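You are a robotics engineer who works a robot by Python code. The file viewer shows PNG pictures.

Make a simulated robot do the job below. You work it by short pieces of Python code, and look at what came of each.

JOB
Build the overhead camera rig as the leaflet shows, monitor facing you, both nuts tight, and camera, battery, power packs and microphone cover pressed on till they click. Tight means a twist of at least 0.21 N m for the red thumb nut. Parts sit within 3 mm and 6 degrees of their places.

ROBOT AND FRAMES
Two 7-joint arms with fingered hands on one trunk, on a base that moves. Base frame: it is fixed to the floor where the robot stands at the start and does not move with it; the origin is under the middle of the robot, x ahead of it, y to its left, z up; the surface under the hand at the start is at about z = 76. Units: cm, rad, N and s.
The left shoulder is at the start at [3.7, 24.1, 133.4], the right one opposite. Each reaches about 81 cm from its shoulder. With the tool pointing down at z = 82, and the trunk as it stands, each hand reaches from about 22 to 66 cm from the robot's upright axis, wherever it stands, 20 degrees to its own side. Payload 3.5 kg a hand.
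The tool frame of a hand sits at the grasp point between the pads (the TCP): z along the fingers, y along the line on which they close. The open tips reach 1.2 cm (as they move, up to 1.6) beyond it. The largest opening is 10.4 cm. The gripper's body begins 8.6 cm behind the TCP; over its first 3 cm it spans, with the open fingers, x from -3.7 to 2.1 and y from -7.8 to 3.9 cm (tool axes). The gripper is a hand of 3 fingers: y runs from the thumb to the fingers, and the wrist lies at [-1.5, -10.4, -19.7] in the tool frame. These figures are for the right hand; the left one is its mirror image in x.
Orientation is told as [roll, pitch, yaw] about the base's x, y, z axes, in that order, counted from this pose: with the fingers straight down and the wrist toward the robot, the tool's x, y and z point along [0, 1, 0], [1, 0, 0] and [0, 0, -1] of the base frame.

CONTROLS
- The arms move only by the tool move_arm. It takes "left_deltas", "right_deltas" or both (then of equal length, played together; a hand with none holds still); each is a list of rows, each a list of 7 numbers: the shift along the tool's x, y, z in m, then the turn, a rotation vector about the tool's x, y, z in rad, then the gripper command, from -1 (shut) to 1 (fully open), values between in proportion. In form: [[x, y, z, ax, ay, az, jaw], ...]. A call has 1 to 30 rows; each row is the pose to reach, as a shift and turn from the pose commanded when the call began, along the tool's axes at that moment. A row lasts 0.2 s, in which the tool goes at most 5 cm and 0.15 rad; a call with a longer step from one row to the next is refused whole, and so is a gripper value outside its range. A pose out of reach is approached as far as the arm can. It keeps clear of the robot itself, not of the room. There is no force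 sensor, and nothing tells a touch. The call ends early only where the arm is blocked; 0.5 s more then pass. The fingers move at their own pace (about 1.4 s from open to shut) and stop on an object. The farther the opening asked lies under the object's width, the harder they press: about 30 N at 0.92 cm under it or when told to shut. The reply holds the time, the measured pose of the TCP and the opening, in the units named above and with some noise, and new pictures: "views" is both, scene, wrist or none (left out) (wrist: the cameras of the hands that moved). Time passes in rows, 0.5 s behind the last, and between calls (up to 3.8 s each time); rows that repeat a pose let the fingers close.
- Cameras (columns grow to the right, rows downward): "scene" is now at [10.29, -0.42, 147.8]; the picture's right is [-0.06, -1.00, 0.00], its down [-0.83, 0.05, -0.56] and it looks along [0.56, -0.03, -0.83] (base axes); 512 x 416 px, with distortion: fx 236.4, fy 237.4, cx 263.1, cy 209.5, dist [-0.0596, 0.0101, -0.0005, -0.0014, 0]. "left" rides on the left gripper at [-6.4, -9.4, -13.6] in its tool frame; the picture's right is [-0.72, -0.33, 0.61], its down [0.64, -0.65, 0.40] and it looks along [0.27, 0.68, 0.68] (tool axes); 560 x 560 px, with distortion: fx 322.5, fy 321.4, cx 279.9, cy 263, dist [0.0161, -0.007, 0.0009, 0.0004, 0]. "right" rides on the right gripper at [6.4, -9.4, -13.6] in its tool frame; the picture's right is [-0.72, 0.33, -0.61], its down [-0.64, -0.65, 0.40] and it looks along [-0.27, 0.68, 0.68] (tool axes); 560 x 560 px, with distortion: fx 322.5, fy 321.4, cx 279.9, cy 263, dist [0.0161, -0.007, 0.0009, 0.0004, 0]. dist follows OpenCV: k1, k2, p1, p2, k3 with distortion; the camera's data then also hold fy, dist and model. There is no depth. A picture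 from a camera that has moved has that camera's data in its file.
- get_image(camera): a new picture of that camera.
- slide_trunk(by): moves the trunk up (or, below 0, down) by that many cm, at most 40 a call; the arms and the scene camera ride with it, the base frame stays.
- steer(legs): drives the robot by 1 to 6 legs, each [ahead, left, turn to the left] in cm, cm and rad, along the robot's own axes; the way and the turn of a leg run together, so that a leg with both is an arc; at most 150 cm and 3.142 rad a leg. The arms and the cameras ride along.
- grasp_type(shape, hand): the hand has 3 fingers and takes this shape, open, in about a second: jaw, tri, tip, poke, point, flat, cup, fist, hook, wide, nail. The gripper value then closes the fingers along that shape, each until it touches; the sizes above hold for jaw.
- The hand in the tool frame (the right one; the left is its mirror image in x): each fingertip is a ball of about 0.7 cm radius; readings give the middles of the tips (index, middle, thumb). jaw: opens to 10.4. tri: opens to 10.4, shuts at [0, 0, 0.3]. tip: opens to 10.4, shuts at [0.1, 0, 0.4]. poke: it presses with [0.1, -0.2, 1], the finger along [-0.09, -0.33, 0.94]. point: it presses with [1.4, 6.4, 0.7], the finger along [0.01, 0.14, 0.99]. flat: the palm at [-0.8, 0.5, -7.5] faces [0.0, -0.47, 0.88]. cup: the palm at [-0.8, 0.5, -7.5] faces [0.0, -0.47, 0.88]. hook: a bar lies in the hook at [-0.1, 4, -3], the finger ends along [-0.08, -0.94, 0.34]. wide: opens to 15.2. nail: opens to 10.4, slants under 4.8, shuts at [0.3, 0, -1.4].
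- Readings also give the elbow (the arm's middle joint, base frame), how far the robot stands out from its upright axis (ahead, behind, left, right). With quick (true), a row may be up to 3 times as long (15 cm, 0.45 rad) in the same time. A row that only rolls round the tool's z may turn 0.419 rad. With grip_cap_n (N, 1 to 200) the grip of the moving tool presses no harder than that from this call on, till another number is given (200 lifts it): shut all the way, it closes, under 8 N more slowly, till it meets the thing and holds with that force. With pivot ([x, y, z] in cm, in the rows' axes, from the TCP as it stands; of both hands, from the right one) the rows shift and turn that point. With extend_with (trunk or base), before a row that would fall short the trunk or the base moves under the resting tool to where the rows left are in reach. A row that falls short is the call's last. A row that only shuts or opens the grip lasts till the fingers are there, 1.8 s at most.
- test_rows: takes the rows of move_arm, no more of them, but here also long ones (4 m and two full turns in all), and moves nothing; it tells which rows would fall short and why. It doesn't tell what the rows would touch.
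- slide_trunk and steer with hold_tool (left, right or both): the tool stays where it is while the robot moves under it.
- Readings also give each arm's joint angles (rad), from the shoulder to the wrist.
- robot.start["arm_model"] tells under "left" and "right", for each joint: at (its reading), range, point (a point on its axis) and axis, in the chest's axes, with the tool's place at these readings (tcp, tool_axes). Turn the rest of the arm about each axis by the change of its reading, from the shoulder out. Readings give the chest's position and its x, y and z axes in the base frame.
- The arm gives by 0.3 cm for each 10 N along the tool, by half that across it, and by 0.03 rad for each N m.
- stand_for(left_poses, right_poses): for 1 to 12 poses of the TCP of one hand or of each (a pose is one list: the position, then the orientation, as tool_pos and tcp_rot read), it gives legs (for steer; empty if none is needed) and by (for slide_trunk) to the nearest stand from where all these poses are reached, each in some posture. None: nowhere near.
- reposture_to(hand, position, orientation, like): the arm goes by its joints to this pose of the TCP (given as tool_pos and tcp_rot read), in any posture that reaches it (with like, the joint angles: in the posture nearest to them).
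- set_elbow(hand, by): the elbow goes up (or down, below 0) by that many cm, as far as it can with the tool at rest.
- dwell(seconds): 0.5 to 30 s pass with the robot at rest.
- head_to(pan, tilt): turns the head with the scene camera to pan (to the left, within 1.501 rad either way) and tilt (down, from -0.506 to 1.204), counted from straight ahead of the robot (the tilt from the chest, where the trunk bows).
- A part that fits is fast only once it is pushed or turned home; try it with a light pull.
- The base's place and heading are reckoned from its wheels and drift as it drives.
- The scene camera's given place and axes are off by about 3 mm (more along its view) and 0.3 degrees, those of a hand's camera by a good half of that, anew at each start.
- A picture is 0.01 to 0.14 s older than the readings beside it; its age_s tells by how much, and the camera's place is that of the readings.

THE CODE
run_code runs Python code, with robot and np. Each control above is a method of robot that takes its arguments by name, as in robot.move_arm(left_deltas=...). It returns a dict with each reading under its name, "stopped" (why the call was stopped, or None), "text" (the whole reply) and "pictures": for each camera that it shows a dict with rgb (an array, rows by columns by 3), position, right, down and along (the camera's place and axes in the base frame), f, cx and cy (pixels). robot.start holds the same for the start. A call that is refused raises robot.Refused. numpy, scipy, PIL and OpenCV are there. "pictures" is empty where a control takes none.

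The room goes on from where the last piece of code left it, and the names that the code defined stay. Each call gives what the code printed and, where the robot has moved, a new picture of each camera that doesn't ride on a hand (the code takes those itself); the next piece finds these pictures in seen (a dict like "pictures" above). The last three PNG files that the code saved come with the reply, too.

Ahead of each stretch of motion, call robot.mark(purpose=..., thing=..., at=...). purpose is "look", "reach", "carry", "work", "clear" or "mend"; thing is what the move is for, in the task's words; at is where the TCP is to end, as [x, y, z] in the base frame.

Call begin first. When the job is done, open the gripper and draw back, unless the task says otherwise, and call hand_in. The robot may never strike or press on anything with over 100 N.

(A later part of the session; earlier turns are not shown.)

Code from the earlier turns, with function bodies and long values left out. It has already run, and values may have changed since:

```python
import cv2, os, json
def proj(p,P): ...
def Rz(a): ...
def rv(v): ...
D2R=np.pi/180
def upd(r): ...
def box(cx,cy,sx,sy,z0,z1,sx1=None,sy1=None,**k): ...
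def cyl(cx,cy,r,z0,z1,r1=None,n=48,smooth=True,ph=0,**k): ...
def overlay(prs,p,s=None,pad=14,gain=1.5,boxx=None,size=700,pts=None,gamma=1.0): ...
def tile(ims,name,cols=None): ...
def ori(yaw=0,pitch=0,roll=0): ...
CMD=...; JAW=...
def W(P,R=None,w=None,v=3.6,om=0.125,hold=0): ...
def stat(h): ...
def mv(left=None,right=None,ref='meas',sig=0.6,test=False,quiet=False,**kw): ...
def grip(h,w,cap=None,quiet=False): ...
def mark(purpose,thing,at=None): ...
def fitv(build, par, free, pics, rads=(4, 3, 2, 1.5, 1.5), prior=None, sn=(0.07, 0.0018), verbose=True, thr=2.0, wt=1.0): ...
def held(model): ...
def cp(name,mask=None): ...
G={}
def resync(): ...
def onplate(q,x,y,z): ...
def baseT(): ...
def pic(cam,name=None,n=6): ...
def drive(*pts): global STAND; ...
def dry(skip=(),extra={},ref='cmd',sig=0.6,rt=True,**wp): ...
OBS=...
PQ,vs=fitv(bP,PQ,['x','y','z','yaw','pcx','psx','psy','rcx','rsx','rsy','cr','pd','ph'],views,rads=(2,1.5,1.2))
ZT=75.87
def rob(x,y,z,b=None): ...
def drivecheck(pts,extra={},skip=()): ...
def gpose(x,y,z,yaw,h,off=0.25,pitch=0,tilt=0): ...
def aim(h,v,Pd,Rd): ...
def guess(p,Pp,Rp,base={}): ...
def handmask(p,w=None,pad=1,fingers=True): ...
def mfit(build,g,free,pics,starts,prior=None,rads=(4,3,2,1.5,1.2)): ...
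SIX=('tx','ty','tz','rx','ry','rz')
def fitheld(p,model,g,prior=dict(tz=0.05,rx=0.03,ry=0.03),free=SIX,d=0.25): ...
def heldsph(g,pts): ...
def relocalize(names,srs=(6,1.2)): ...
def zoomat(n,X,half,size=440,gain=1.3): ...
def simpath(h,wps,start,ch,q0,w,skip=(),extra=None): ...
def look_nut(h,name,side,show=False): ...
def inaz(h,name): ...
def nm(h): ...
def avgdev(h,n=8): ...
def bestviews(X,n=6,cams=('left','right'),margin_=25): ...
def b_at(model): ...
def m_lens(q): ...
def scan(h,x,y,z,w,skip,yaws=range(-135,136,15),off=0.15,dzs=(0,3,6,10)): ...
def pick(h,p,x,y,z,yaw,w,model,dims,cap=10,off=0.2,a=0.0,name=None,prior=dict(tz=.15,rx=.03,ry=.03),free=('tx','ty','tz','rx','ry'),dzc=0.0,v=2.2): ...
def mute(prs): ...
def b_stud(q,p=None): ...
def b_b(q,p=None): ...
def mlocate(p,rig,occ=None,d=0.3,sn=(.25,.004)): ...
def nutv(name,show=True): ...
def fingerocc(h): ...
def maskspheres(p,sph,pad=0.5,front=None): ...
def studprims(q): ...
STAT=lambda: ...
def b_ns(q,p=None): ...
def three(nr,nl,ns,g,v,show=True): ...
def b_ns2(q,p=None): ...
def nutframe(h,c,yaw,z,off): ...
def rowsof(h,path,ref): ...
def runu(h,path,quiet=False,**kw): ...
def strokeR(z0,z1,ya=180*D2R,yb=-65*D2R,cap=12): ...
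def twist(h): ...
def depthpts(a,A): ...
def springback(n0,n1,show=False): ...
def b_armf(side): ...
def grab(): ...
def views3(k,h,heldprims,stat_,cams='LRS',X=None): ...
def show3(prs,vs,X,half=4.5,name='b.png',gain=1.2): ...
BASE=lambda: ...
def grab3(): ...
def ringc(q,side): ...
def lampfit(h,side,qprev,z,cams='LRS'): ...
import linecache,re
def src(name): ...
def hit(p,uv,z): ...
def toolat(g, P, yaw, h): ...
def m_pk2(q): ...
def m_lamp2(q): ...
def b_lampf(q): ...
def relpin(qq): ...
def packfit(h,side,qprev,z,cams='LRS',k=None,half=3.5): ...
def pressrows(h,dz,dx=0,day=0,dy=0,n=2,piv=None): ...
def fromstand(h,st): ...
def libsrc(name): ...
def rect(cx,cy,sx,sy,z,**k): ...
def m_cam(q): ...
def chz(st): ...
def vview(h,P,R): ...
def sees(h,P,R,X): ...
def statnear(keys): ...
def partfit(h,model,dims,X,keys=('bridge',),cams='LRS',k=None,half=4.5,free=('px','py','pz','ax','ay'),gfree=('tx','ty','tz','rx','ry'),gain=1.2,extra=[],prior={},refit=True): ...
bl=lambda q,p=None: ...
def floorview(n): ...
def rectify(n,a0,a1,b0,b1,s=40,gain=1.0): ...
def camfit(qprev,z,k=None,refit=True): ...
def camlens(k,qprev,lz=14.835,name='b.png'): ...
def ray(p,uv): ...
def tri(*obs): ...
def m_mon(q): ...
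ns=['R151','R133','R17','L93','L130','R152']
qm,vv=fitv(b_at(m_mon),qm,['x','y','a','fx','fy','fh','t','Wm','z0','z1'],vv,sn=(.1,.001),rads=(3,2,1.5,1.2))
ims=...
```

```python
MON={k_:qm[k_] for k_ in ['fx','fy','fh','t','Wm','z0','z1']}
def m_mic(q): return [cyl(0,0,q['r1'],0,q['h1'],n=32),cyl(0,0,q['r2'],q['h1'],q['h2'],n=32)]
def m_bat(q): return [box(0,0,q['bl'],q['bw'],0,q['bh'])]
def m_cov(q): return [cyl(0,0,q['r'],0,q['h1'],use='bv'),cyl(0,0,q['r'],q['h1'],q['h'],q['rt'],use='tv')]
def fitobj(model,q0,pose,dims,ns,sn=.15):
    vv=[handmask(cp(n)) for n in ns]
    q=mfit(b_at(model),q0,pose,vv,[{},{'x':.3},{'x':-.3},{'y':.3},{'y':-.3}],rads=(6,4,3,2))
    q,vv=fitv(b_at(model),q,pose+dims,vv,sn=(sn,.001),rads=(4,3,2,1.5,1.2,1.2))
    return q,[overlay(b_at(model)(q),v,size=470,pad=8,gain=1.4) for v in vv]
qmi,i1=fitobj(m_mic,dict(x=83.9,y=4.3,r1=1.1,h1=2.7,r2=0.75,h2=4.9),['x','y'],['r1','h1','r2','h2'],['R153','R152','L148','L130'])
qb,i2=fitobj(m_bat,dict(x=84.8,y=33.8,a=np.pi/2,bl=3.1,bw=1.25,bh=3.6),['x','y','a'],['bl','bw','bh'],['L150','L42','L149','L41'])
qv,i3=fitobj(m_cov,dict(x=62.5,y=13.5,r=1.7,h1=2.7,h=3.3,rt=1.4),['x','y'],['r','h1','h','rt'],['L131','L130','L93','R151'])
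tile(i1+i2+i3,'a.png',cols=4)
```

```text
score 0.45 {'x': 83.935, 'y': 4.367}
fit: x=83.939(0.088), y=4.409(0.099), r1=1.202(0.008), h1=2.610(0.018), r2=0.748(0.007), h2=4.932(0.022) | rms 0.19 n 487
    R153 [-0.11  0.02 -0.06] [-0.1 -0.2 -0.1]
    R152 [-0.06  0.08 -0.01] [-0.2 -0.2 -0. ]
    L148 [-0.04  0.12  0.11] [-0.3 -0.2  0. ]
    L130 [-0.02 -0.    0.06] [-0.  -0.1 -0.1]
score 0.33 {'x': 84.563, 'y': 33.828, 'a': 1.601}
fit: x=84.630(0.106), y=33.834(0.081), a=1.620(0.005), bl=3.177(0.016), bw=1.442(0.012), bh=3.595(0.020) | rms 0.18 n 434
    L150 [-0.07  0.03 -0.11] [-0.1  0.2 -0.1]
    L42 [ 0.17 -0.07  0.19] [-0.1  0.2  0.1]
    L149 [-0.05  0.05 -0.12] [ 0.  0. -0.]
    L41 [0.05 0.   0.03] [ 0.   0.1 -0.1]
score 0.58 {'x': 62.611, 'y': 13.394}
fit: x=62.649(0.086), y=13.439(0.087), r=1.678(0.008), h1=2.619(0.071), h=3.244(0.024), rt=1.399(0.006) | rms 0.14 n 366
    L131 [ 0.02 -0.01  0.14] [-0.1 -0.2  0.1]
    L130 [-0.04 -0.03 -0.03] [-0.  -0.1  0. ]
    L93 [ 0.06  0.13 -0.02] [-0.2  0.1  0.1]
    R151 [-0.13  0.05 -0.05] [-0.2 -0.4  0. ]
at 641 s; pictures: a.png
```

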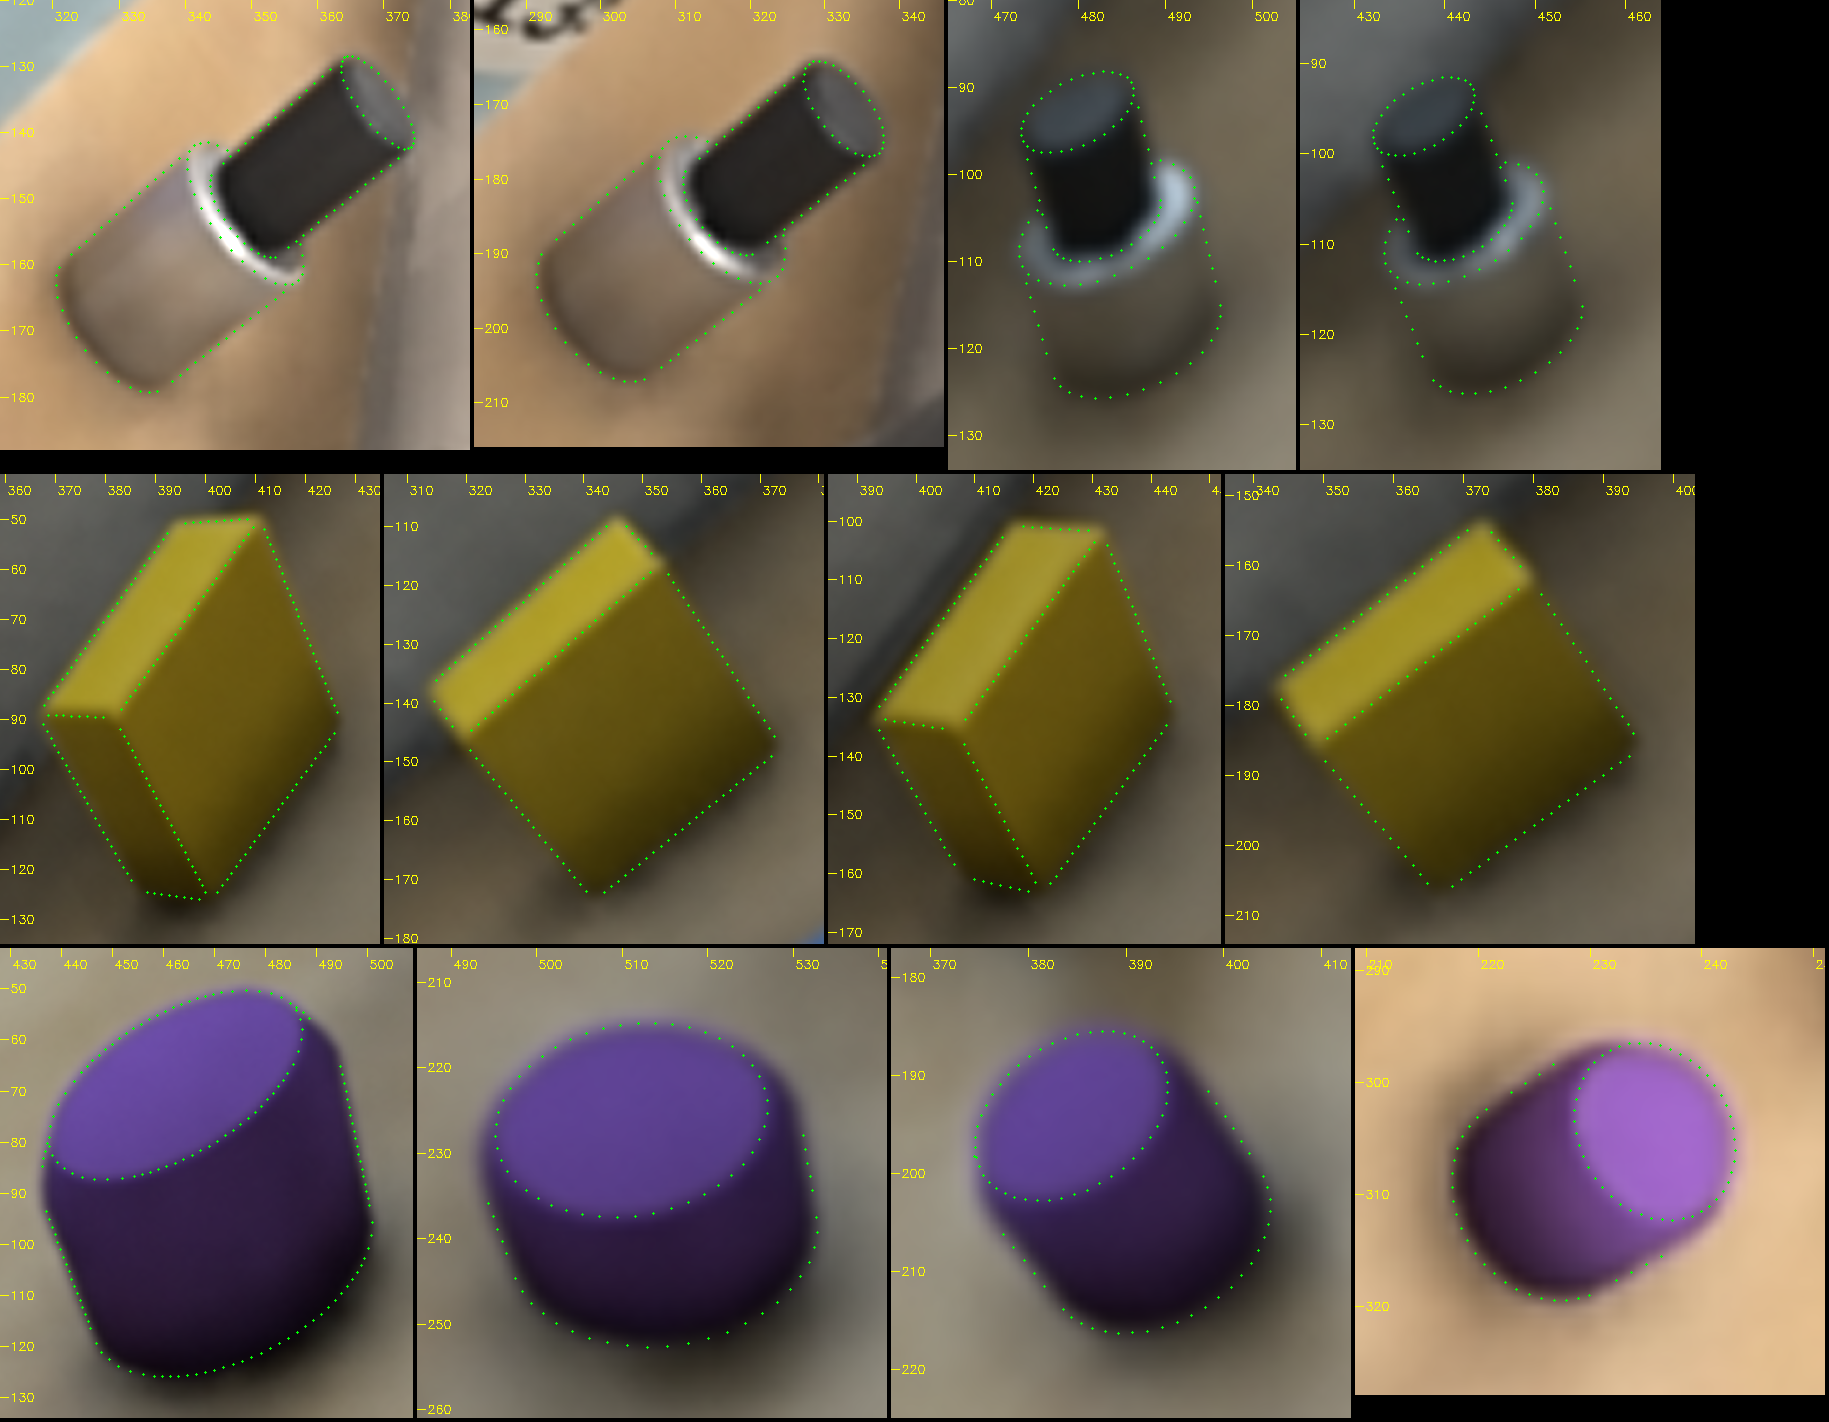

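```python
MIC={k_:qmi[k_] for k_ in['r1','h1','r2','h2']}; BAT={k_:qb[k_] for k_ in['bl','bw','bh']}; COV={k_:qv[k_] for k_ in['r','h1','h','rt']}
OBS['monitor']=b_at(m_mon)(qm); OBS['mic']=b_at(m_mic)(qmi); OBS['batt']=b_at(m_bat)(qb); OBS['cover']=b_at(m_cov)(qv)
for p_ in OBS['wall']: print(np.round(p_.V.min(0),1),np.round(p_.V.max(0),1))
ims=[]
for n in ['R152','R134','R153']:
    p=cp(n); o=np.ascontiguousarray(p['rgb']).copy(); o=cv2.resize(o,None,fx=1.15,fy=1.15)
    for (u_,z_),col in zip([(87.4,ZT),(87.4,OBS['wall'][0].V[:,2].max()),(87.4,OBS['wall'][1].V[:,2].max()),(92.5,OBS['wall'][0].V[:,2].max())],[(255,0,0),(0,255,0),(0,0,255),(255,255,0)]):
        for v_ in np.arange(-25,40,1.5):
            X=np.array([u_,v_,z_]); 
            if (X-p['position'])@p['along']>5: uv=proj(p,X)*1.15; cv2.circle(o,(int(uv[0]),int(uv[1])),1,col,-1)
    ims.append(o)
tile(ims,'a.png')
```

```text
[  92.5 -250.     0. ] [102.5 250.  250. ]
[  87.4 -180.    82.8] [95.4 80.  85.1]
at 641 s; pictures: a.png
```

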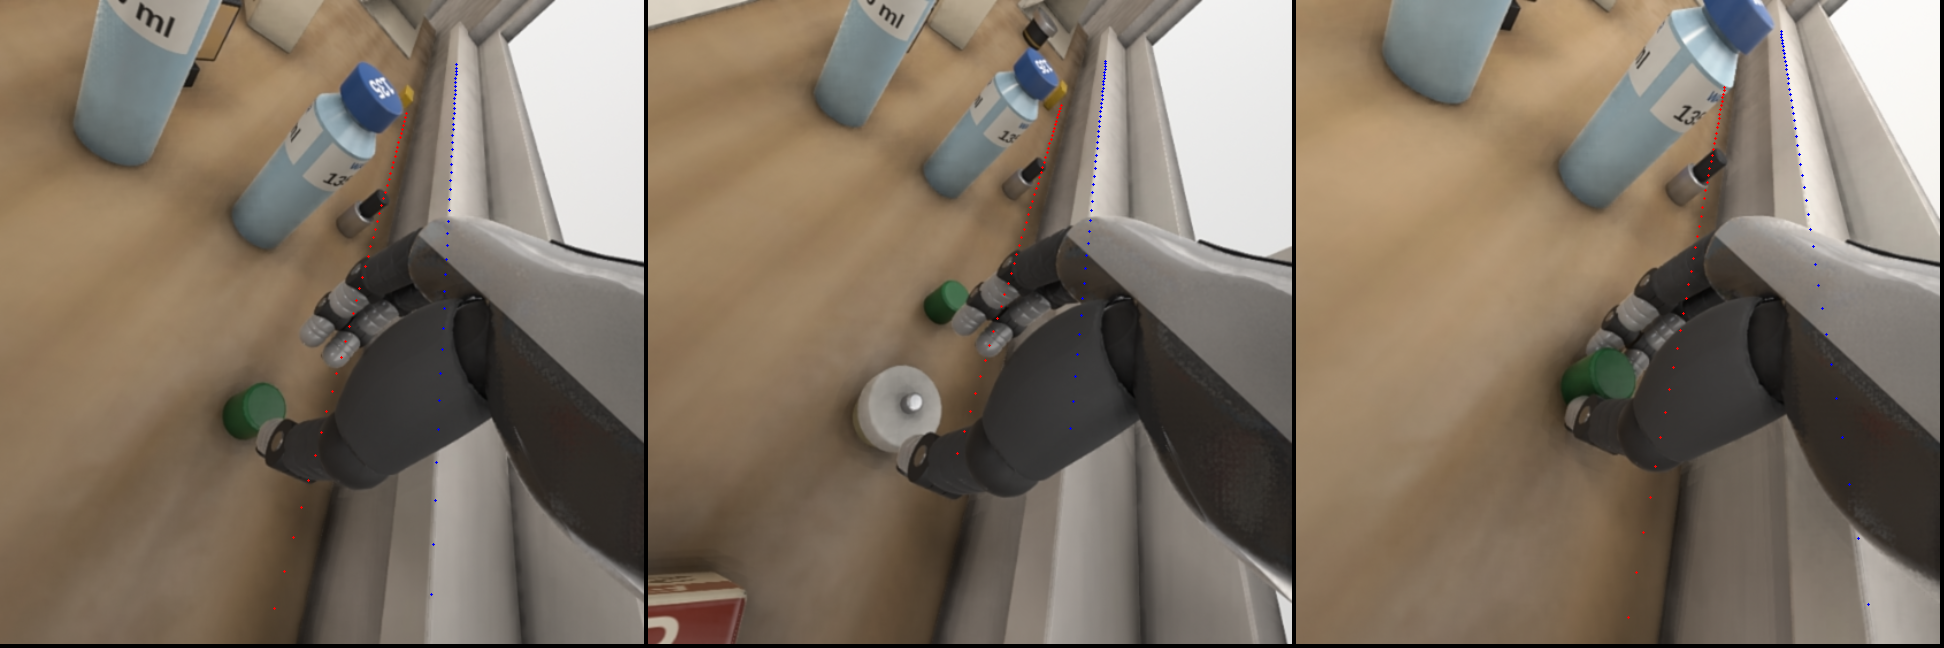

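```python
q0R=np.array([-0.42,0.86,0.84,2.33,1.5,-1.55,-0.42]); q0L=np.array([0.3,0.7,-0.6,2.0,1.0,-1.5,-0.5])
am=qm['a']
print('monitor pick')
for st in [(13,-2,72,134),(13,-4,65,134),(13,2,65,136),(13,4,58,134),(13,6,65,138)]:
    print(st); ch=chz(st); Pg,Rg=gpose(qm['x'],qm['y'],ZT+5.6,am,'right',off=0.2)
    P0=np.array([st[0],st[1],0])+Rz(st[2]*D2R)@[30,-38,110]
    q,path,out=simpath('right',[(Pg+[0,0,22],ori(145*D2R)),(Pg+[0,0,12],Rg),(Pg,Rg)],(P0,ori((st[2]+45)*D2R)),ch,q0R,3.4,skip=('monitor','table')); print('     elbow',np.round(out[-1][2][3]))
print('mic pick')
for st in [(13,8,-70,134),(13,12,-62,134),(13,16,-55,134),(13,14,-70,136)]:
    print(st); ch=chz(st); Pg,Rg=gpose(qmi['x'],qmi['y'],ZT+2.0,-82*D2R,'left',off=0.25,tilt=12*D2R)
    P0=np.array([st[0],st[1],0])+Rz(st[2]*D2R)@[30,38,110]
    q,path,out=simpath('left',[(Pg-22*Rg[:,2],Rg),(Pg,Rg)],(P0,ori((st[2]-25)*D2R)),ch,q0L,3.8,skip=('mic','monitor','table')); print('     elbow',np.round(out[-1][2][3]))
```

```text
monitor pick
(13, -2, 72, 134)
  q [-0.25  0.74  0.28  1.23  1.43 -1.5  -2.05] err 0.01 marg 0.23 j6 maxdq 0.19 b120 3.5(thumb), leaflet 4.6(upper), cover 5.8(finger), b135 6.0(cuff)
     elbow [ 56. -16. 112.]
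(13, -4, 65, 134)
  q [ 0.05  0.79 -0.08  1.13  1.47 -1.46 -2.01] err 0.01 marg 0.33 j4 maxdq 0.13 b120 3.5(thumb), leaflet 5.2(upper), cover 5.8(finger), b135 6.0(cuff)
     elbow [ 57. -17. 112.]
(13, 2, 65, 136)
  q [-0.1   0.76  0.08  1.1   1.43 -1.48 -2.15] err 0.00 marg 0.29 j6 maxdq 0.14 b120 3.5(thumb), cover 5.8(finger), b135 6.0(cuff), leaflet 6.1(fore)
     elbow [ 55. -14. 114.]
(13, 4, 58, 134)
  q [ 0.04  0.8  -0.09  1.14  1.46 -1.51 -2.1 ] err 0.01 marg 0.30 j6 maxdq 0.13 b120 3.5(thumb), leaflet 5.0(upper), cover 5.8(finger), b135 6.0(cuff)
     elbow [ 55. -15. 113.]
(13, 6, 65, 138)
  q [-0.14  0.73  0.15  1.01  1.4  -1.48 -2.27] err 0.00 marg 0.27 j6 maxdq 0.15 b120 3.5(thumb), cover 5.8(finger), b135 6.0(cuff), leaflet 6.6(finger)
     elbow [ 54. -11. 116.]
mic pick
(13, 8, -70, 134)
  q [-0.07  0.7   0.47  0.73  1.5  -0.78 -1.65] err 0.01 marg 0.17 j4 maxdq 0.23 wall 1.8(finger), b135 2.1(finger), leaflet 8.4(upper), f300 9.0(cam)
     elbow [ 56.  20. 112.]
(13, 12, -62, 134)
  q [ 0.29  0.72 -0.02  0.58  1.56 -0.68 -1.58] err 0.01 marg 0.19 j4 maxdq 0.28 wall 1.8(finger), b135 2.1(finger), f300 9.0(cam), leaflet 10.0(finger)
     elbow [ 57.  22. 113.]
(13, 16, -55, 134)
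  q [ 0.79  0.52 -0.31  0.06  1.68 -0.65 -1.86] err 1.52 marg 0.02 j4 maxdq 0.54 wall 1.8(finger), b135 2.1(finger), f300 9.0(cam), leaflet 10.8(finger)
     elbow [ 58.  19. 116.]
(13, 14, -70, 136)
  q [ 0.21  0.71  0.22  0.45  1.6  -0.68 -1.75] err 0.01 marg 0.21 j4 maxdq 0.35 wall 1.8(finger), b135 2.1(finger), leaflet 8.6(finger), f300 9.0(cam)
     elbow [ 58.  20. 114.]
at 641 s; pictures: none, as the robot has not moved
```

```python
Pc,Rc=CMD['left']; hd=baseT()[2]
WL=[W(Pc+[0,0,6],Rc,8.2,v=2.5),W([50,-50,114],ori(-4*D2R),6.0),W(rob(36,32,120),ori(hd-15*D2R),3.8)]
WR=[W(rob(30,-38,120),ori(hd+50*D2R),3.4,v=1.4)]
dry(left=WL,right=WR,skip=('camP',))
```

```text
left n 17 end [ 40.95 -26.03 120.  ] rpy [ 0.   0.  -4.6] ikerr 0.01 q [ 0.75  1.56 -0.9   2.38  1.04 -0.93  0.72] elb [  7. -10. 143.] | lensP 2.4(thumb@0), rbridge 3.3(thumb@0)
right n 18 end [ 47.73 -95.96 120.  ] rpy [ 0.   0.  60.4] ikerr 0.00 q [-0.93  1.24  0.94  2.17  1.75 -1.11 -0.62] elb [  18. -117.  138.] | 
arm-arm 11.9
every row is in reach
at 641 s; pictures: scene
```

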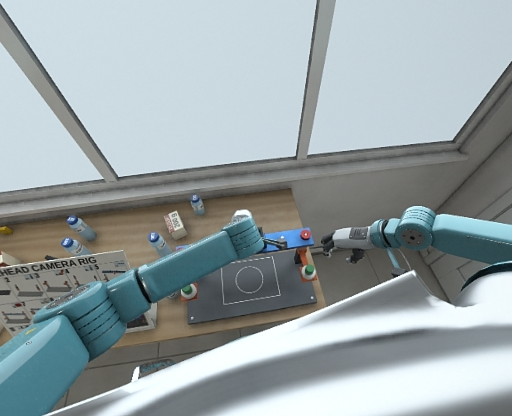

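```python
WL=[W(Pc+[0,0,6],Rc,8.2,v=2.5),W([54,-52,113],ori(-4*D2R),6.0),W(rob(47,22,118),ori(hd-12*D2R),3.8)]
WR=[W(rob(33,-38,119),ori(hd+45*D2R),3.4,v=1.4)]
dry(left=WL,right=WR,skip=('camP',))
```

```text
left n 14 end [ 53.58 -33.88 118.  ] rpy [ 0.   0.  -1.6] ikerr 0.01 q [ 0.93  0.92 -0.98  2.04  0.81 -1.31  0.78] elb [ 22. -14. 133.] | lensP 2.4(thumb@0), rbridge 3.3(thumb@0)
right n 18 end [ 50.68 -95.42 119.  ] rpy [ 0.   0.  55.4] ikerr 0.01 q [-0.83  1.32  0.79  2.12  1.69 -1.01 -0.51] elb [  21. -117.  139.] | 
arm-arm 11.9
every row is in reach
at 641 s; pictures: scene
```

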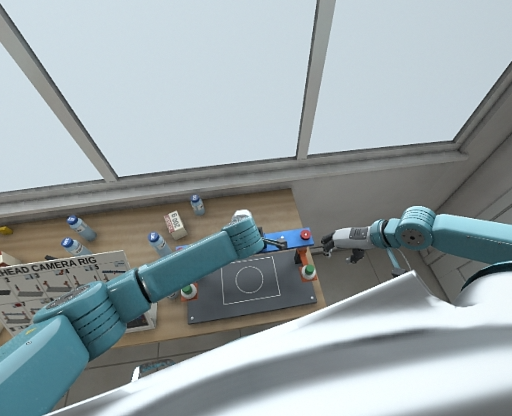

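```python
mv(left=WL,right=WR,ref='cmd')
k=grab3(); X=onplate(PQ,0,0,21)
tile([zoomat(c+str(k),X,10,size=620,gain=1.2) for c in 'LRS'],'a.png')
drivecheck([(13,2,65*D2R)]); drivecheck([(11.5,-31,38*D2R),(13,2,65*D2R)])
```

```text
left t=644.7 [ 53.45 -33.85 117.91] rpy [-0.11  0.11 -1.77] dev [-0.13  0.02 -0.09] drot(mrad) [-2.  2. -4.] w 3.6 elb [ 22. -14. 133.] q [ 0.94  0.93 -0.99  2.04  0.81 -1.3   0.78]
right t=644.7 [ 50.68 -95.55 119.11] rpy [ 0.    0.34 55.64] dev [ 0.   -0.13  0.11] drot(mrad) [-5.  3.  4.] w 3.26 elb [  21. -117.  138.] q [-0.75  1.29  0.73  2.12  1.67 -1.06 -0.51]
drive: max u 20.2 
drive: max u 14.3
at 645 s; pictures: scene, a.png
```

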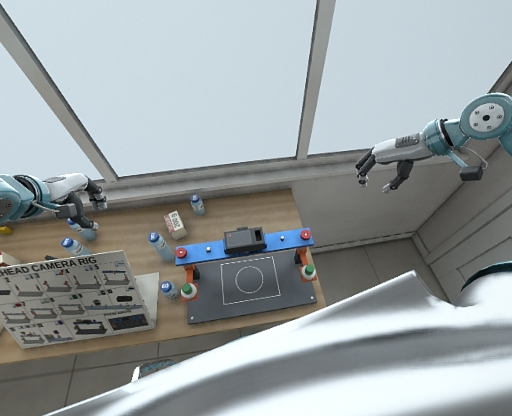

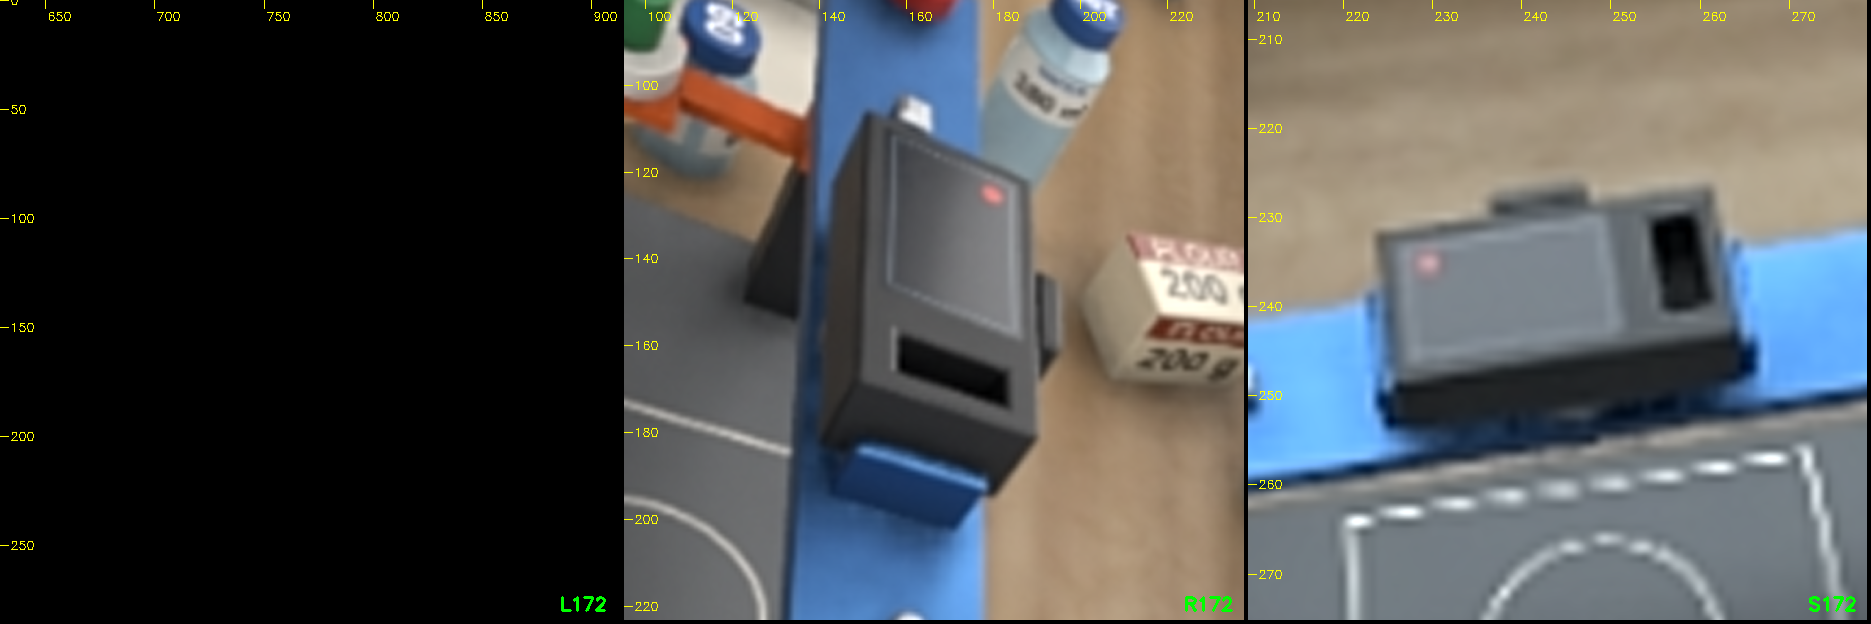

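```python
pts=[(10,-31,38*D2R),(13,2,65*D2R)]
drivecheck(pts)
mark('reach','monitor',[qm['x'],qm['y'],ZT+5.6])
drive(*pts)
upd(robot.slide_trunk(by=-9)); resync()
k=grab3()
relocalize(['S%d'%k,'L%d'%k,'R%d'%k]); resync(); print(baseT()); stat('left'); stat('right')
Pg,Rg=gpose(qm['x'],qm['y'],ZT+5.6,am,'right',off=0.2)
WR=[W(Pg+[0,0,22],ori(145*D2R),3.4),W(Pg+[0,0,13],Rg,3.4),W(Pg+[0,0,4.5],Rg,3.4)]
dry(right=WR+[W(Pg,Rg,3.4)],skip=('monitor','table'))
tile([cp('L%d'%k)['rgb'],cp('R%d'%k)['rgb']],'a.png')
```

```text
drive: max u 13.7 
t 649.3 baseT [13.18  2.45] 1.1341 chest [ 13.09   2.98 143.93] out [53.5, 24.0, 54.1, 60.3]
  left T [ 13.02  54.36 117.94] rpyT(deg) [-0.17  0.17 52.78] w 3.62 elb [-21.07  39.96 132.8 ] q [0.939, 0.929, -0.988, 2.044, 0.813, -1.297, 0.777]
  right T [ 61.61  16.18 119.08] rpyT(deg) [  0.     0.   110.25] w 3.24 elb [ 61.39 -20.49 137.61] q [-0.747, 1.292, 0.733, 2.117, 1.67, -1.056, -0.51]
Traceback (most recent call last):
  File "code324", line 7, in <module>
    relocalize(['S%d'%k,'L%d'%k,'R%d'%k]); resync(); print(baseT()); stat('left'); stat('right')
    ~~~~~~~~~~^^^^^^^^^^^^^^^^^^^^^^^^^^^
TypeError: ray() takes 2 positional arguments but 3 were given
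at 651 s; pictures: scene
```

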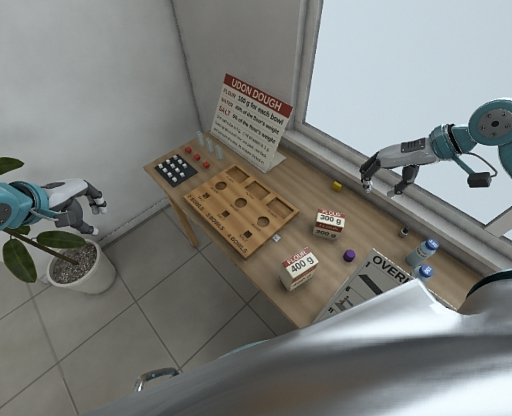

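```python
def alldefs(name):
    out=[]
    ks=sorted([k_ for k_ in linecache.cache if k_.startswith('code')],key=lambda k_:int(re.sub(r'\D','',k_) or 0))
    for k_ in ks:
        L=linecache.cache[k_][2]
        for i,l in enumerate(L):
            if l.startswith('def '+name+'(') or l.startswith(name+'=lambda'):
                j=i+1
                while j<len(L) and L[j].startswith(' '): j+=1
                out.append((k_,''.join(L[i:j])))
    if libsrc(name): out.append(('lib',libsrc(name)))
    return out
for n_ in ['ray','tri','hit','rect','src','sees','vview','toolat','chz','partfit','statnear','fitobj','rectify','floorview','fromstand','camfit','relpin','packfit']:
    d=alldefs(n_)
    if len(d)>1 and n_!='packfit': print(n_,[x[0] for x in d]); print(d[0][1]); 
```

```text
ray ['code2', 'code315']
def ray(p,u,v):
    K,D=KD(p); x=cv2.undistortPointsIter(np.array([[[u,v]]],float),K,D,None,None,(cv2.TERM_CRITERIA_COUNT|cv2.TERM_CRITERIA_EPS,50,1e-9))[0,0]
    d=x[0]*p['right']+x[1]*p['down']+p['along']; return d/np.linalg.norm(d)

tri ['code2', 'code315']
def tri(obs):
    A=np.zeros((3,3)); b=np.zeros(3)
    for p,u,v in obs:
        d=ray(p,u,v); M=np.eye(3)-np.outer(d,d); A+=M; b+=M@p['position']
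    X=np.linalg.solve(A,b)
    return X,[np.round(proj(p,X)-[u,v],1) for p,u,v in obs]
at 651 s; pictures: none, as the robot has not moved
```

```python
exec(alldefs('ray')[0][1]); exec(alldefs('tri')[0][1])
relocalize(['S%d'%k,'L%d'%k,'R%d'%k]); resync(); print(baseT()); stat('left'); stat('right')
print('pot foot',hit(cp('S%d'%k),(92,292),0),hit(cp('S151'),(95,252),0))
print('leaf',tri([(cp('S%d'%k),85,240),(cp('S151'),62,146)]))
Pg,Rg=gpose(qm['x'],qm['y'],ZT+5.6,am,'right',off=0.2)
WR=[W(Pg+[0,0,22],ori(145*D2R),3.4),W(Pg+[0,0,13],Rg,3.4),W(Pg+[0,0,4.5],Rg,3.4)]
dry(right=WR+[W(Pg,Rg,3.4)],skip=('monitor','table'))
tile([cp('L%d'%k)['rgb'],cp('R%d'%k)['rgb']],'a.png')
```

```text
reloc [-0.17 -0.32  0.  ] n [51 27 15] of 106 med 0.09
reloc [0. 0. 0.] n [60 27 15] of 102 med 0.07
base [13.01  2.14  1.14]
[13.01  2.14  1.14]
left t=651.0 [ 12.85  53.94 108.9 ] rpy [-0.17  0.17 52.84] dev [0. 0. 0.] drot(mrad) [0. 0. 0.] w 3.62 elb [-20.  39. 120.] q [ 0.74  0.83 -0.7   2.08  0.74 -1.44  0.66]
right t=651.0 [ 61.53  15.91 110.06] rpy [  0.    0.  110.3] dev [0. 0. 0.] drot(mrad) [0. 0. 0.] w 3.24 elb [ 59. -19. 121.] q [-0.35  1.05  0.57  2.14  1.53 -1.36 -0.5 ]
pot foot [-28.43 117.56   0.  ] [-26.01 115.31   0.  ]
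leaf (array([ 11.35,  42.28, 117.2 ]), [array([ 0.7, -0.3]), array([-0.6,  0.1])])
right n 13 end [64.93  3.79 81.47] rpy [  0.    0.  156.1] ikerr 0.00 q [-0.13  0.81  0.06  1.15  1.49 -1.46 -2.11] elb [ 56. -15. 114.] | b120 3.5(thumb@12)
arm-arm 36.1
every row is in reach
at 651 s; pictures: scene, a.png
```

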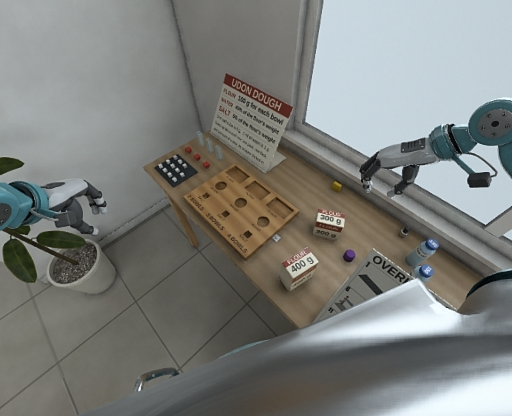

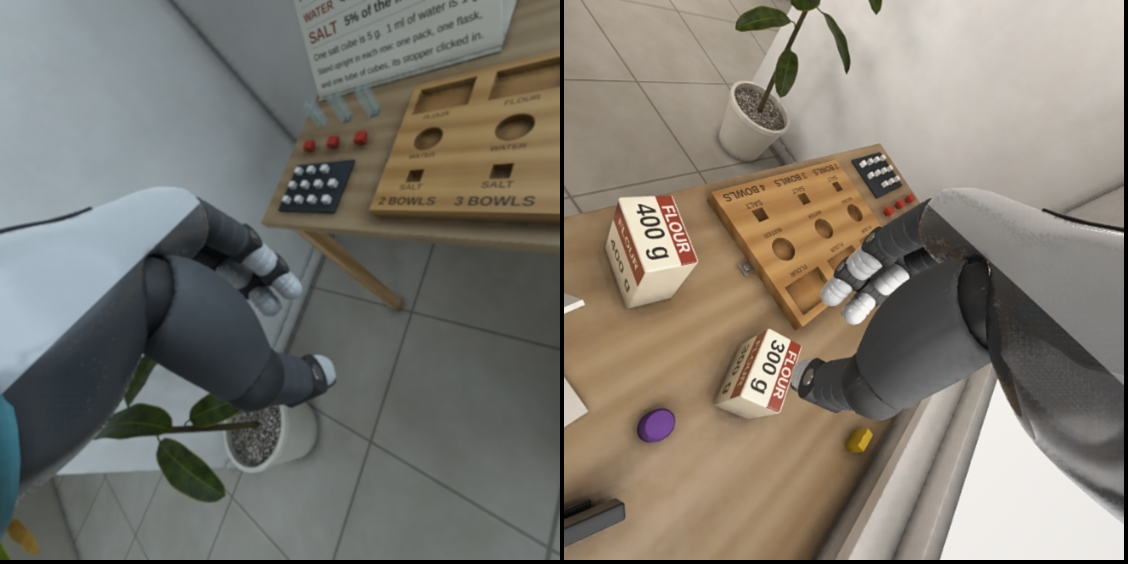

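```python
mv(right=WR,ref='cmd')
n=nm('right'); p=pic('right',n); nM=n
qm2=mfit(b_at(m_mon),dict(qm),['x','y','a'],[handmask(p)],[{},{'x':.3},{'x':-.3},{'y':.3},{'y':-.3}])
tile([overlay(b_at(m_mon)(qm2),p,size=800,pad=25,gain=1.2),p['rgb']],'a.png')
```

```text
right t=653.8 [64.77  3.73 86.01] rpy [  0.17  -0.   155.97] dev [-0.16 -0.06  0.04] drot(mrad) [-3.  1. -2.] w 3.24 elb [ 56. -17. 115.] q [-0.24  0.85  0.18  1.35  1.52 -1.52 -1.99]
score 0.56 {'x': 65.007, 'y': 4.058, 'a': 2.712}
at 654 s; pictures: scene, a.png
```

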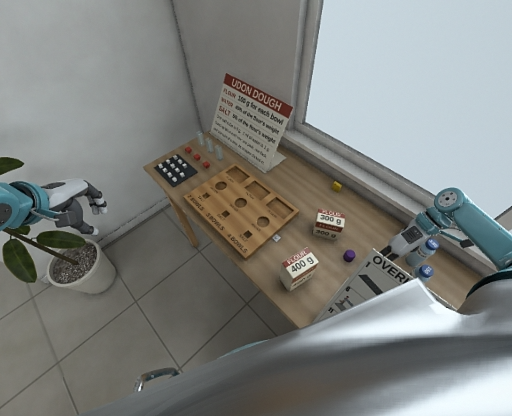

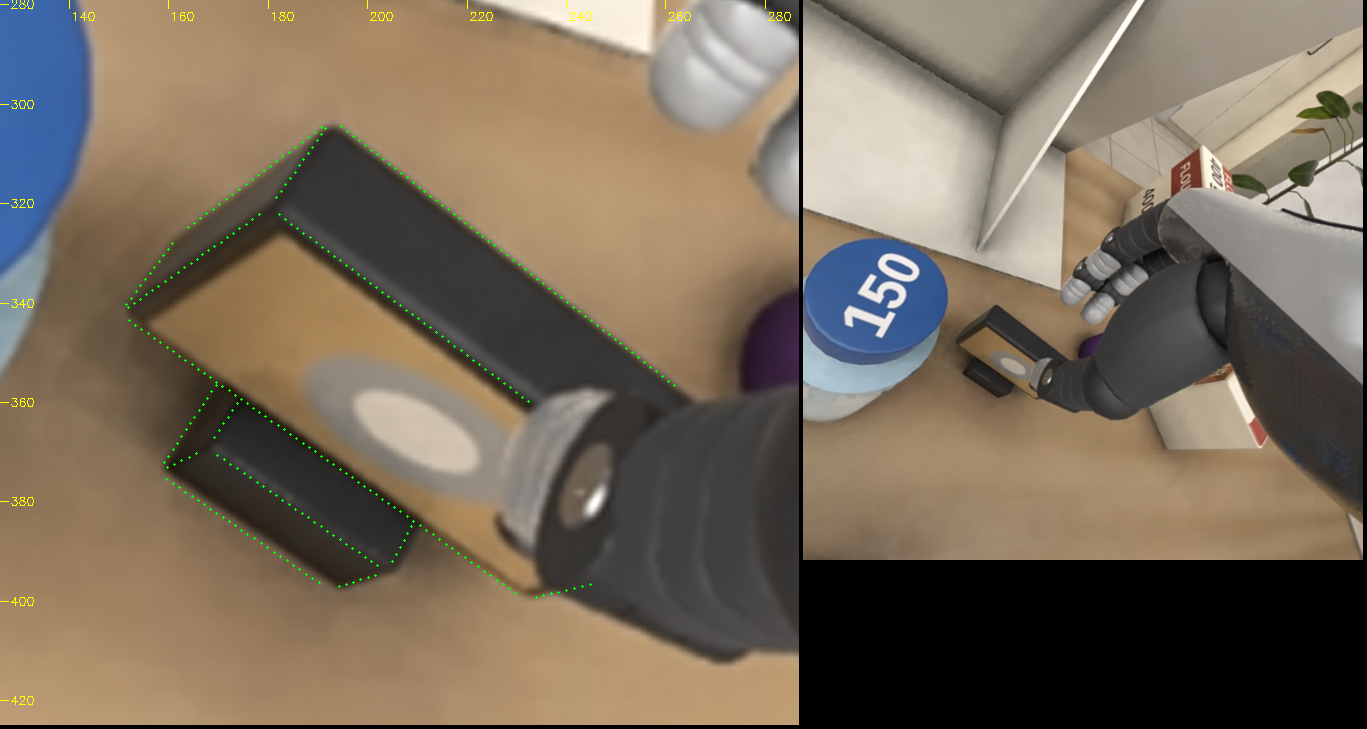

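```python
vv=[handmask(cp(n_)) for n_ in [nM,'R151','R133','L93']]
qm3,vv=fitv(b_at(m_mon),qm2,['x','y','a','fx','fy','fh','t','Wm','z0','z1'],vv,sn=(.12,.001),rads=(3,2,1.5,1.2))
MON={k_:qm3[k_] for k_ in MON}
qm2=mfit(b_at(m_mon),dict(qm3),['x','y','a'],[handmask(p)],[{}])
a=qm2['a']; C=np.array([qm2['x'],qm2['y'],ZT]); Pd,Rd=gpose(qm2['x'],qm2['y'],ZT+5.4,a,'right',off=0.15)
Pa,Ra=aim('right',p,Pd,Rd); Pa[2]=Pd[2]
mv(right=[W(Pa,Ra,3.4,v=2.0)],ref='cmd')
grip('right',0.0,cap=12)
n=nm('right'); p=pic('right',n)
g=guess(p,C,Rz(a),MON); print({k_:round(float(g[k_]),2) for k_ in SIX})
g=G['right']=fitheld(p,m_mon,g,prior=dict(tz=.05,rx=.05,ry=.02),d=0.3)
tile([overlay(held(m_mon)(g,p),p,size=800,pad=20,gain=1.2)],'a.png')
```

```text
fit: x=65.042(0.066), y=4.079(0.073), a=2.719(0.002), fx=2.763(0.023), fy=3.133(0.024), fh=1.669(0.034), t=1.294(0.008), Wm=7.096(0.028), z0=1.942(0.035), z1=6.643(0.032) | rms 0.23 n 595
    R174 [-0.05  0.06 -0.04] [-0.3 -0.8 -0. ]
    R151 [-0.05 -0.09  0.03] [0.3 0.  0.2]
    R133 [-0.03  0.16 -0.02] [-0.5 -0.1 -0.1]
    L93 [ 0.09  0.14 -0.02] [-0.2  0.2  0.3]
score 0.81 {'x': 64.953, 'y': 4.149, 'a': 2.718}
right t=655.1 [64.82  3.81 81.32] rpy [ -0.17   0.11 155.8 ] dev [-0.14 -0.01  0.05] drot(mrad) [-1. -1. -3.] w 3.24 elb [ 55. -15. 113.] q [-0.13  0.78  0.09  1.15  1.47 -1.47 -2.12]
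right t=656.8 [64.83  3.83 81.29] rpy [ -0.17   0.11 155.68] dev [-0.12  0.01  0.02] drot(mrad) [-1. -1. -5.] w 0.83 elb [ 55. -15. 113.] q [-0.13  0.78  0.09  1.15  1.47 -1.47 -2.12]
tips [[0.55, 0.82, 0.39], [-1.07, 0.96, 0.37], [0.02, -1.37, 0.23]]
{'tx': -0.28, 'ty': -0.08, 'tz': 5.46, 'rx': -0.0, 'ry': 0.0, 'rz': 0.0}
score 0.63 {'tx': -0.33, 'ty': -0.194, 'tz': 5.431, 'rx': 0.019, 'ry': -0.015, 'rz': 0.006}
at 657 s; pictures: scene, a.png
```

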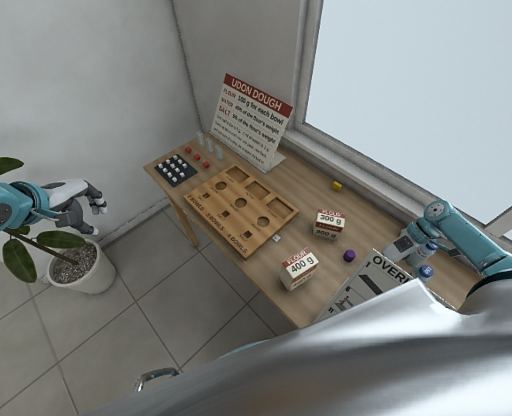

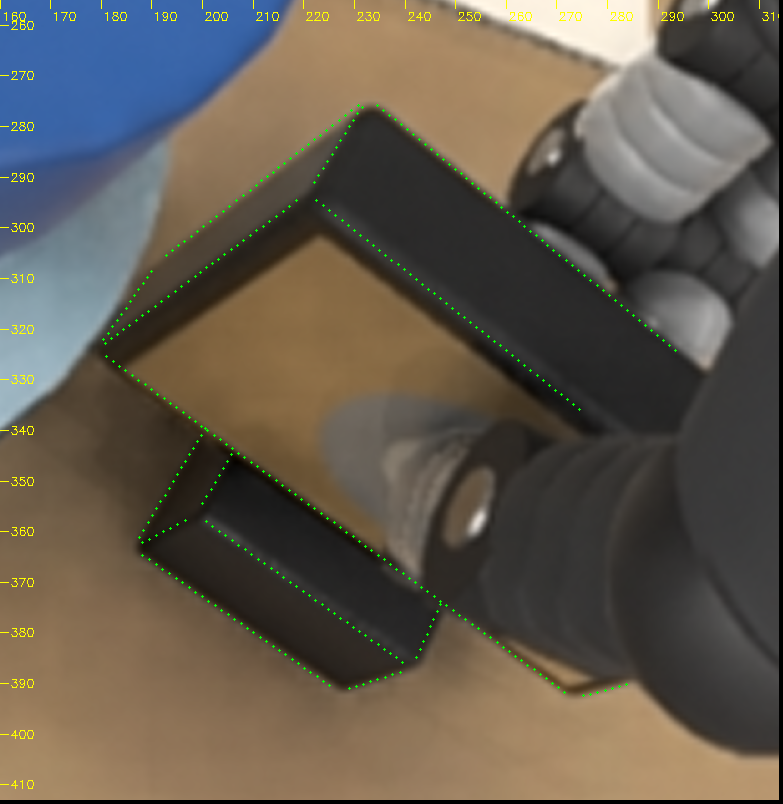

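```python
OBS.pop('monitor',None)
MS=[(0,0,0.9,2.0)]+[(0,y,z,1.5) for y in(-2.4,0,2.4) for z in(3.1,5.4)]
EX={'right':heldsph(G['right'],MS)}
Pc,Rc=CMD['right']; w=JAW['right']; hd=baseT()[2]
WR=[W(Pc+[0,0,4],Rc,w,v=2.2),W(Pc+[0,0.5,18],Rc,w),W(Pc+[-1.5,7,30],ori(125*D2R),w),W(rob(40,-30,113),ori(hd+20*D2R),w)]
dry(right=WR,extra=EX,skip=('table',))
```

```text
right n 18 end [ 57.09  25.76 113.  ] rpy [ 0.  0. 85.] ikerr 0.01 q [ 0.49  1.32 -0.42  2.28  1.13 -1.17  0.49] elb [ 65. -11. 128.] | b120 3.3(held@0)
arm-arm 36.1
every row is in reach
at 657 s; pictures: scene
```

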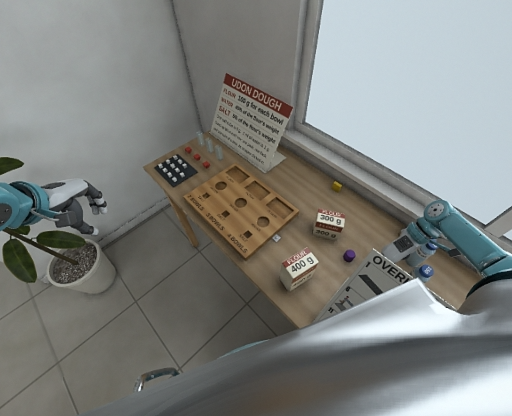

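```python
WR[-1]=W(rob(44,-30,112.5),ori(hd+25*D2R),w)
mark('carry','monitor',onplate(PQ,0,10.7,23.5))
mv(right=WR,ref='cmd')
n=nm('right'); p=pic('right',n)
g=G['right']=fitheld(p,m_mon,G['right'],prior=dict(tz=.1,rx=.1,ry=.05),d=0.3)
tile([overlay(held(m_mon)(g,p),p,size=600,pad=20,gain=1.2)],'a.png')
drivecheck([(13,9,-68*D2R)],EX)
```

```text
right t=660.8 [ 58.62  29.42 112.5 ] rpy [-0.06  0.29 90.02] dev [-0.15  0.03  0.  ] drot(mrad) [-5. -1. -0.] w 0.84 elb [ 64.  -7. 123.] q [ 0.55  1.08 -0.35  2.09  1.13 -1.33  0.23]
score 0.65 {'tx': -0.259, 'ty': -0.405, 'tz': 5.086, 'rx': 0.015, 'ry': -0.018, 'rz': -0.001}
drive: max u 13.0 right/leaflet 3.6(held), left/leaflet 5.3(finger)
at 661 s; pictures: scene, a.png
```

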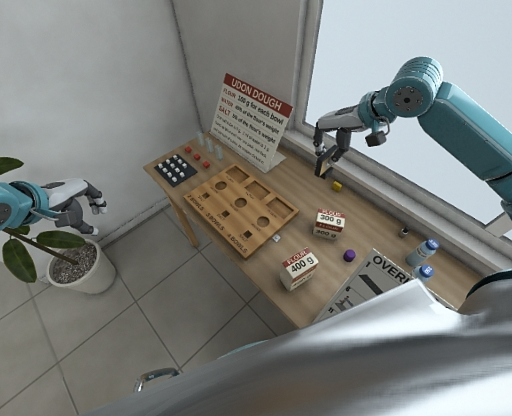

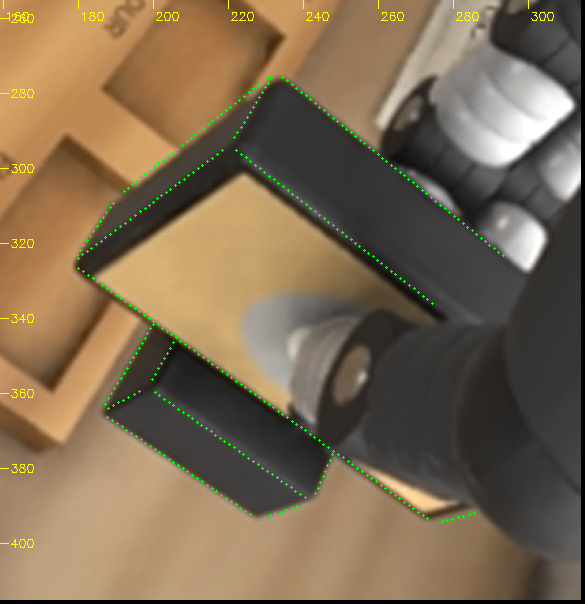

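```python
G['right']=fitheld(p,m_mon,dict(G['right'],tx=-0.33,ty=-0.2,tz=5.43),prior=dict(tz=.01,rx=.1,ry=.05),d=0.1)
mark('reach','microphone',[qmi['x'],qmi['y'],ZT+2])
drive((13,9,-68*D2R))
k=grab3()
tile([cp('L%d'%k)['rgb'],cp('R%d'%k)['rgb']],'a.png')
try: relocalize(['S%d'%k,'L%d'%k,'R%d'%k])
except Exception as e: print('reloc failed',e)
resync(); print(baseT(),CMD['left'][0])
```

```text
score 0.68 {'tx': -0.355, 'ty': -0.3, 'tz': 5.425, 'rx': 0.045, 'ry': -0.019, 'rz': -0.003}
t 666.7 baseT [12.72  8.95] -1.2168 chest [ 13.37   7.74 134.83] out [53.6, 24.0, 52.6, 57.9]
  left T [ 49.56 -27.57 108.87] rpyT(deg) [ -0.11   0.11 -81.98] w 3.62 elb [ 61.56   6.47 119.47] q [0.745, 0.831, -0.705, 2.084, 0.74, -1.436, 0.66]
  right T [ -0.26 -42.53 112.42] rpyT(deg) [  0.     0.23 -44.74] w 0.8 elb [-29.99 -20.65 122.8 ] q [0.545, 1.079, -0.353, 2.096, 1.134, -1.323, 0.23]
reloc [-0.01 -0.13  0.02] n [53 16  5] of 75 med 0.08
reloc [ 0.02 -0.01  0.  ] n [54 15  5] of 74 med 0.05
base [12.74  8.82 -1.2 ]
[12.74  8.82 -1.2 ] [ 50.27 -26.98 108.87]
at 667 s; pictures: scene, a.png
```

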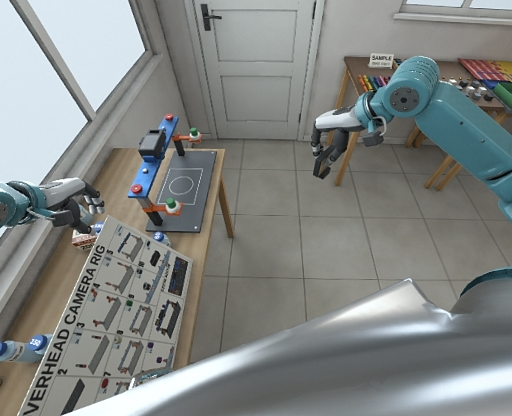

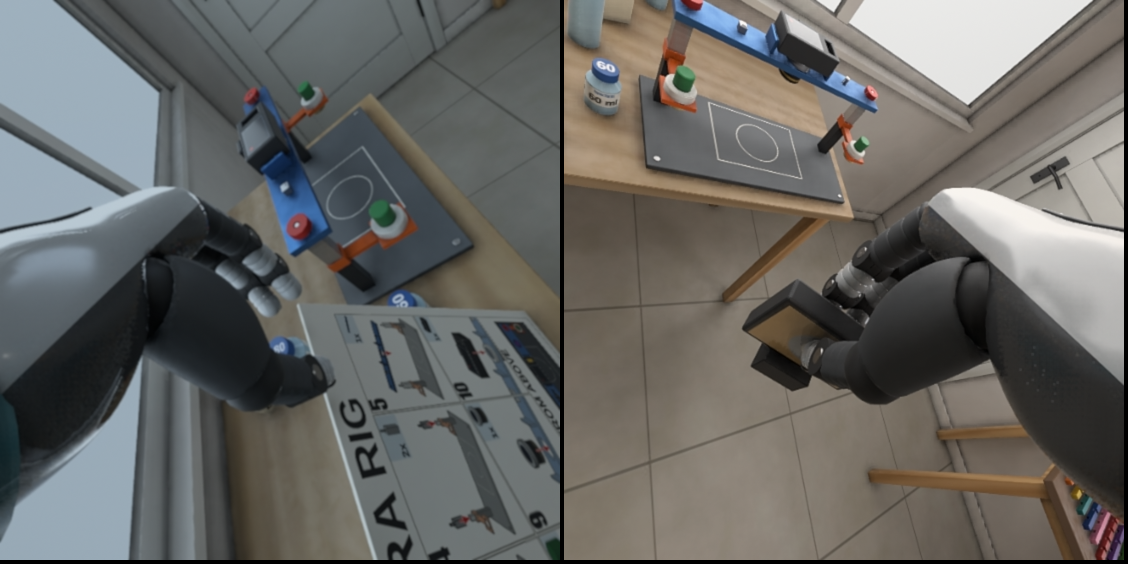

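```python
Pg,Rg=gpose(qmi['x'],qmi['y'],ZT+2.0,-79*D2R,'left',off=0.3,tilt=12*D2R)
WL=[W([68,-10,108.5],ori(-80*D2R)@rv([0,5*D2R,0]),3.9),W(Pg-21*Rg[:,2],Rg,3.9),W(Pg-5.5*Rg[:,2],Rg,3.9)]
dry(left=WL+[W(Pg,Rg,3.9)],skip=('mic','table'),extra=EX)
```

```text
left n 20 end [83.65  4.35 77.81] rpy [ 12.   0. -79.] ikerr 0.01 q [ 0.56  1.09 -1.85  0.68  0.92  0.49  0.61] elb [ 63.  17. 120.] | wall 1.5(finger@18), b135 2.1(finger@17)
arm-arm 36.1
every row is in reach
at 667 s; pictures: scene
```

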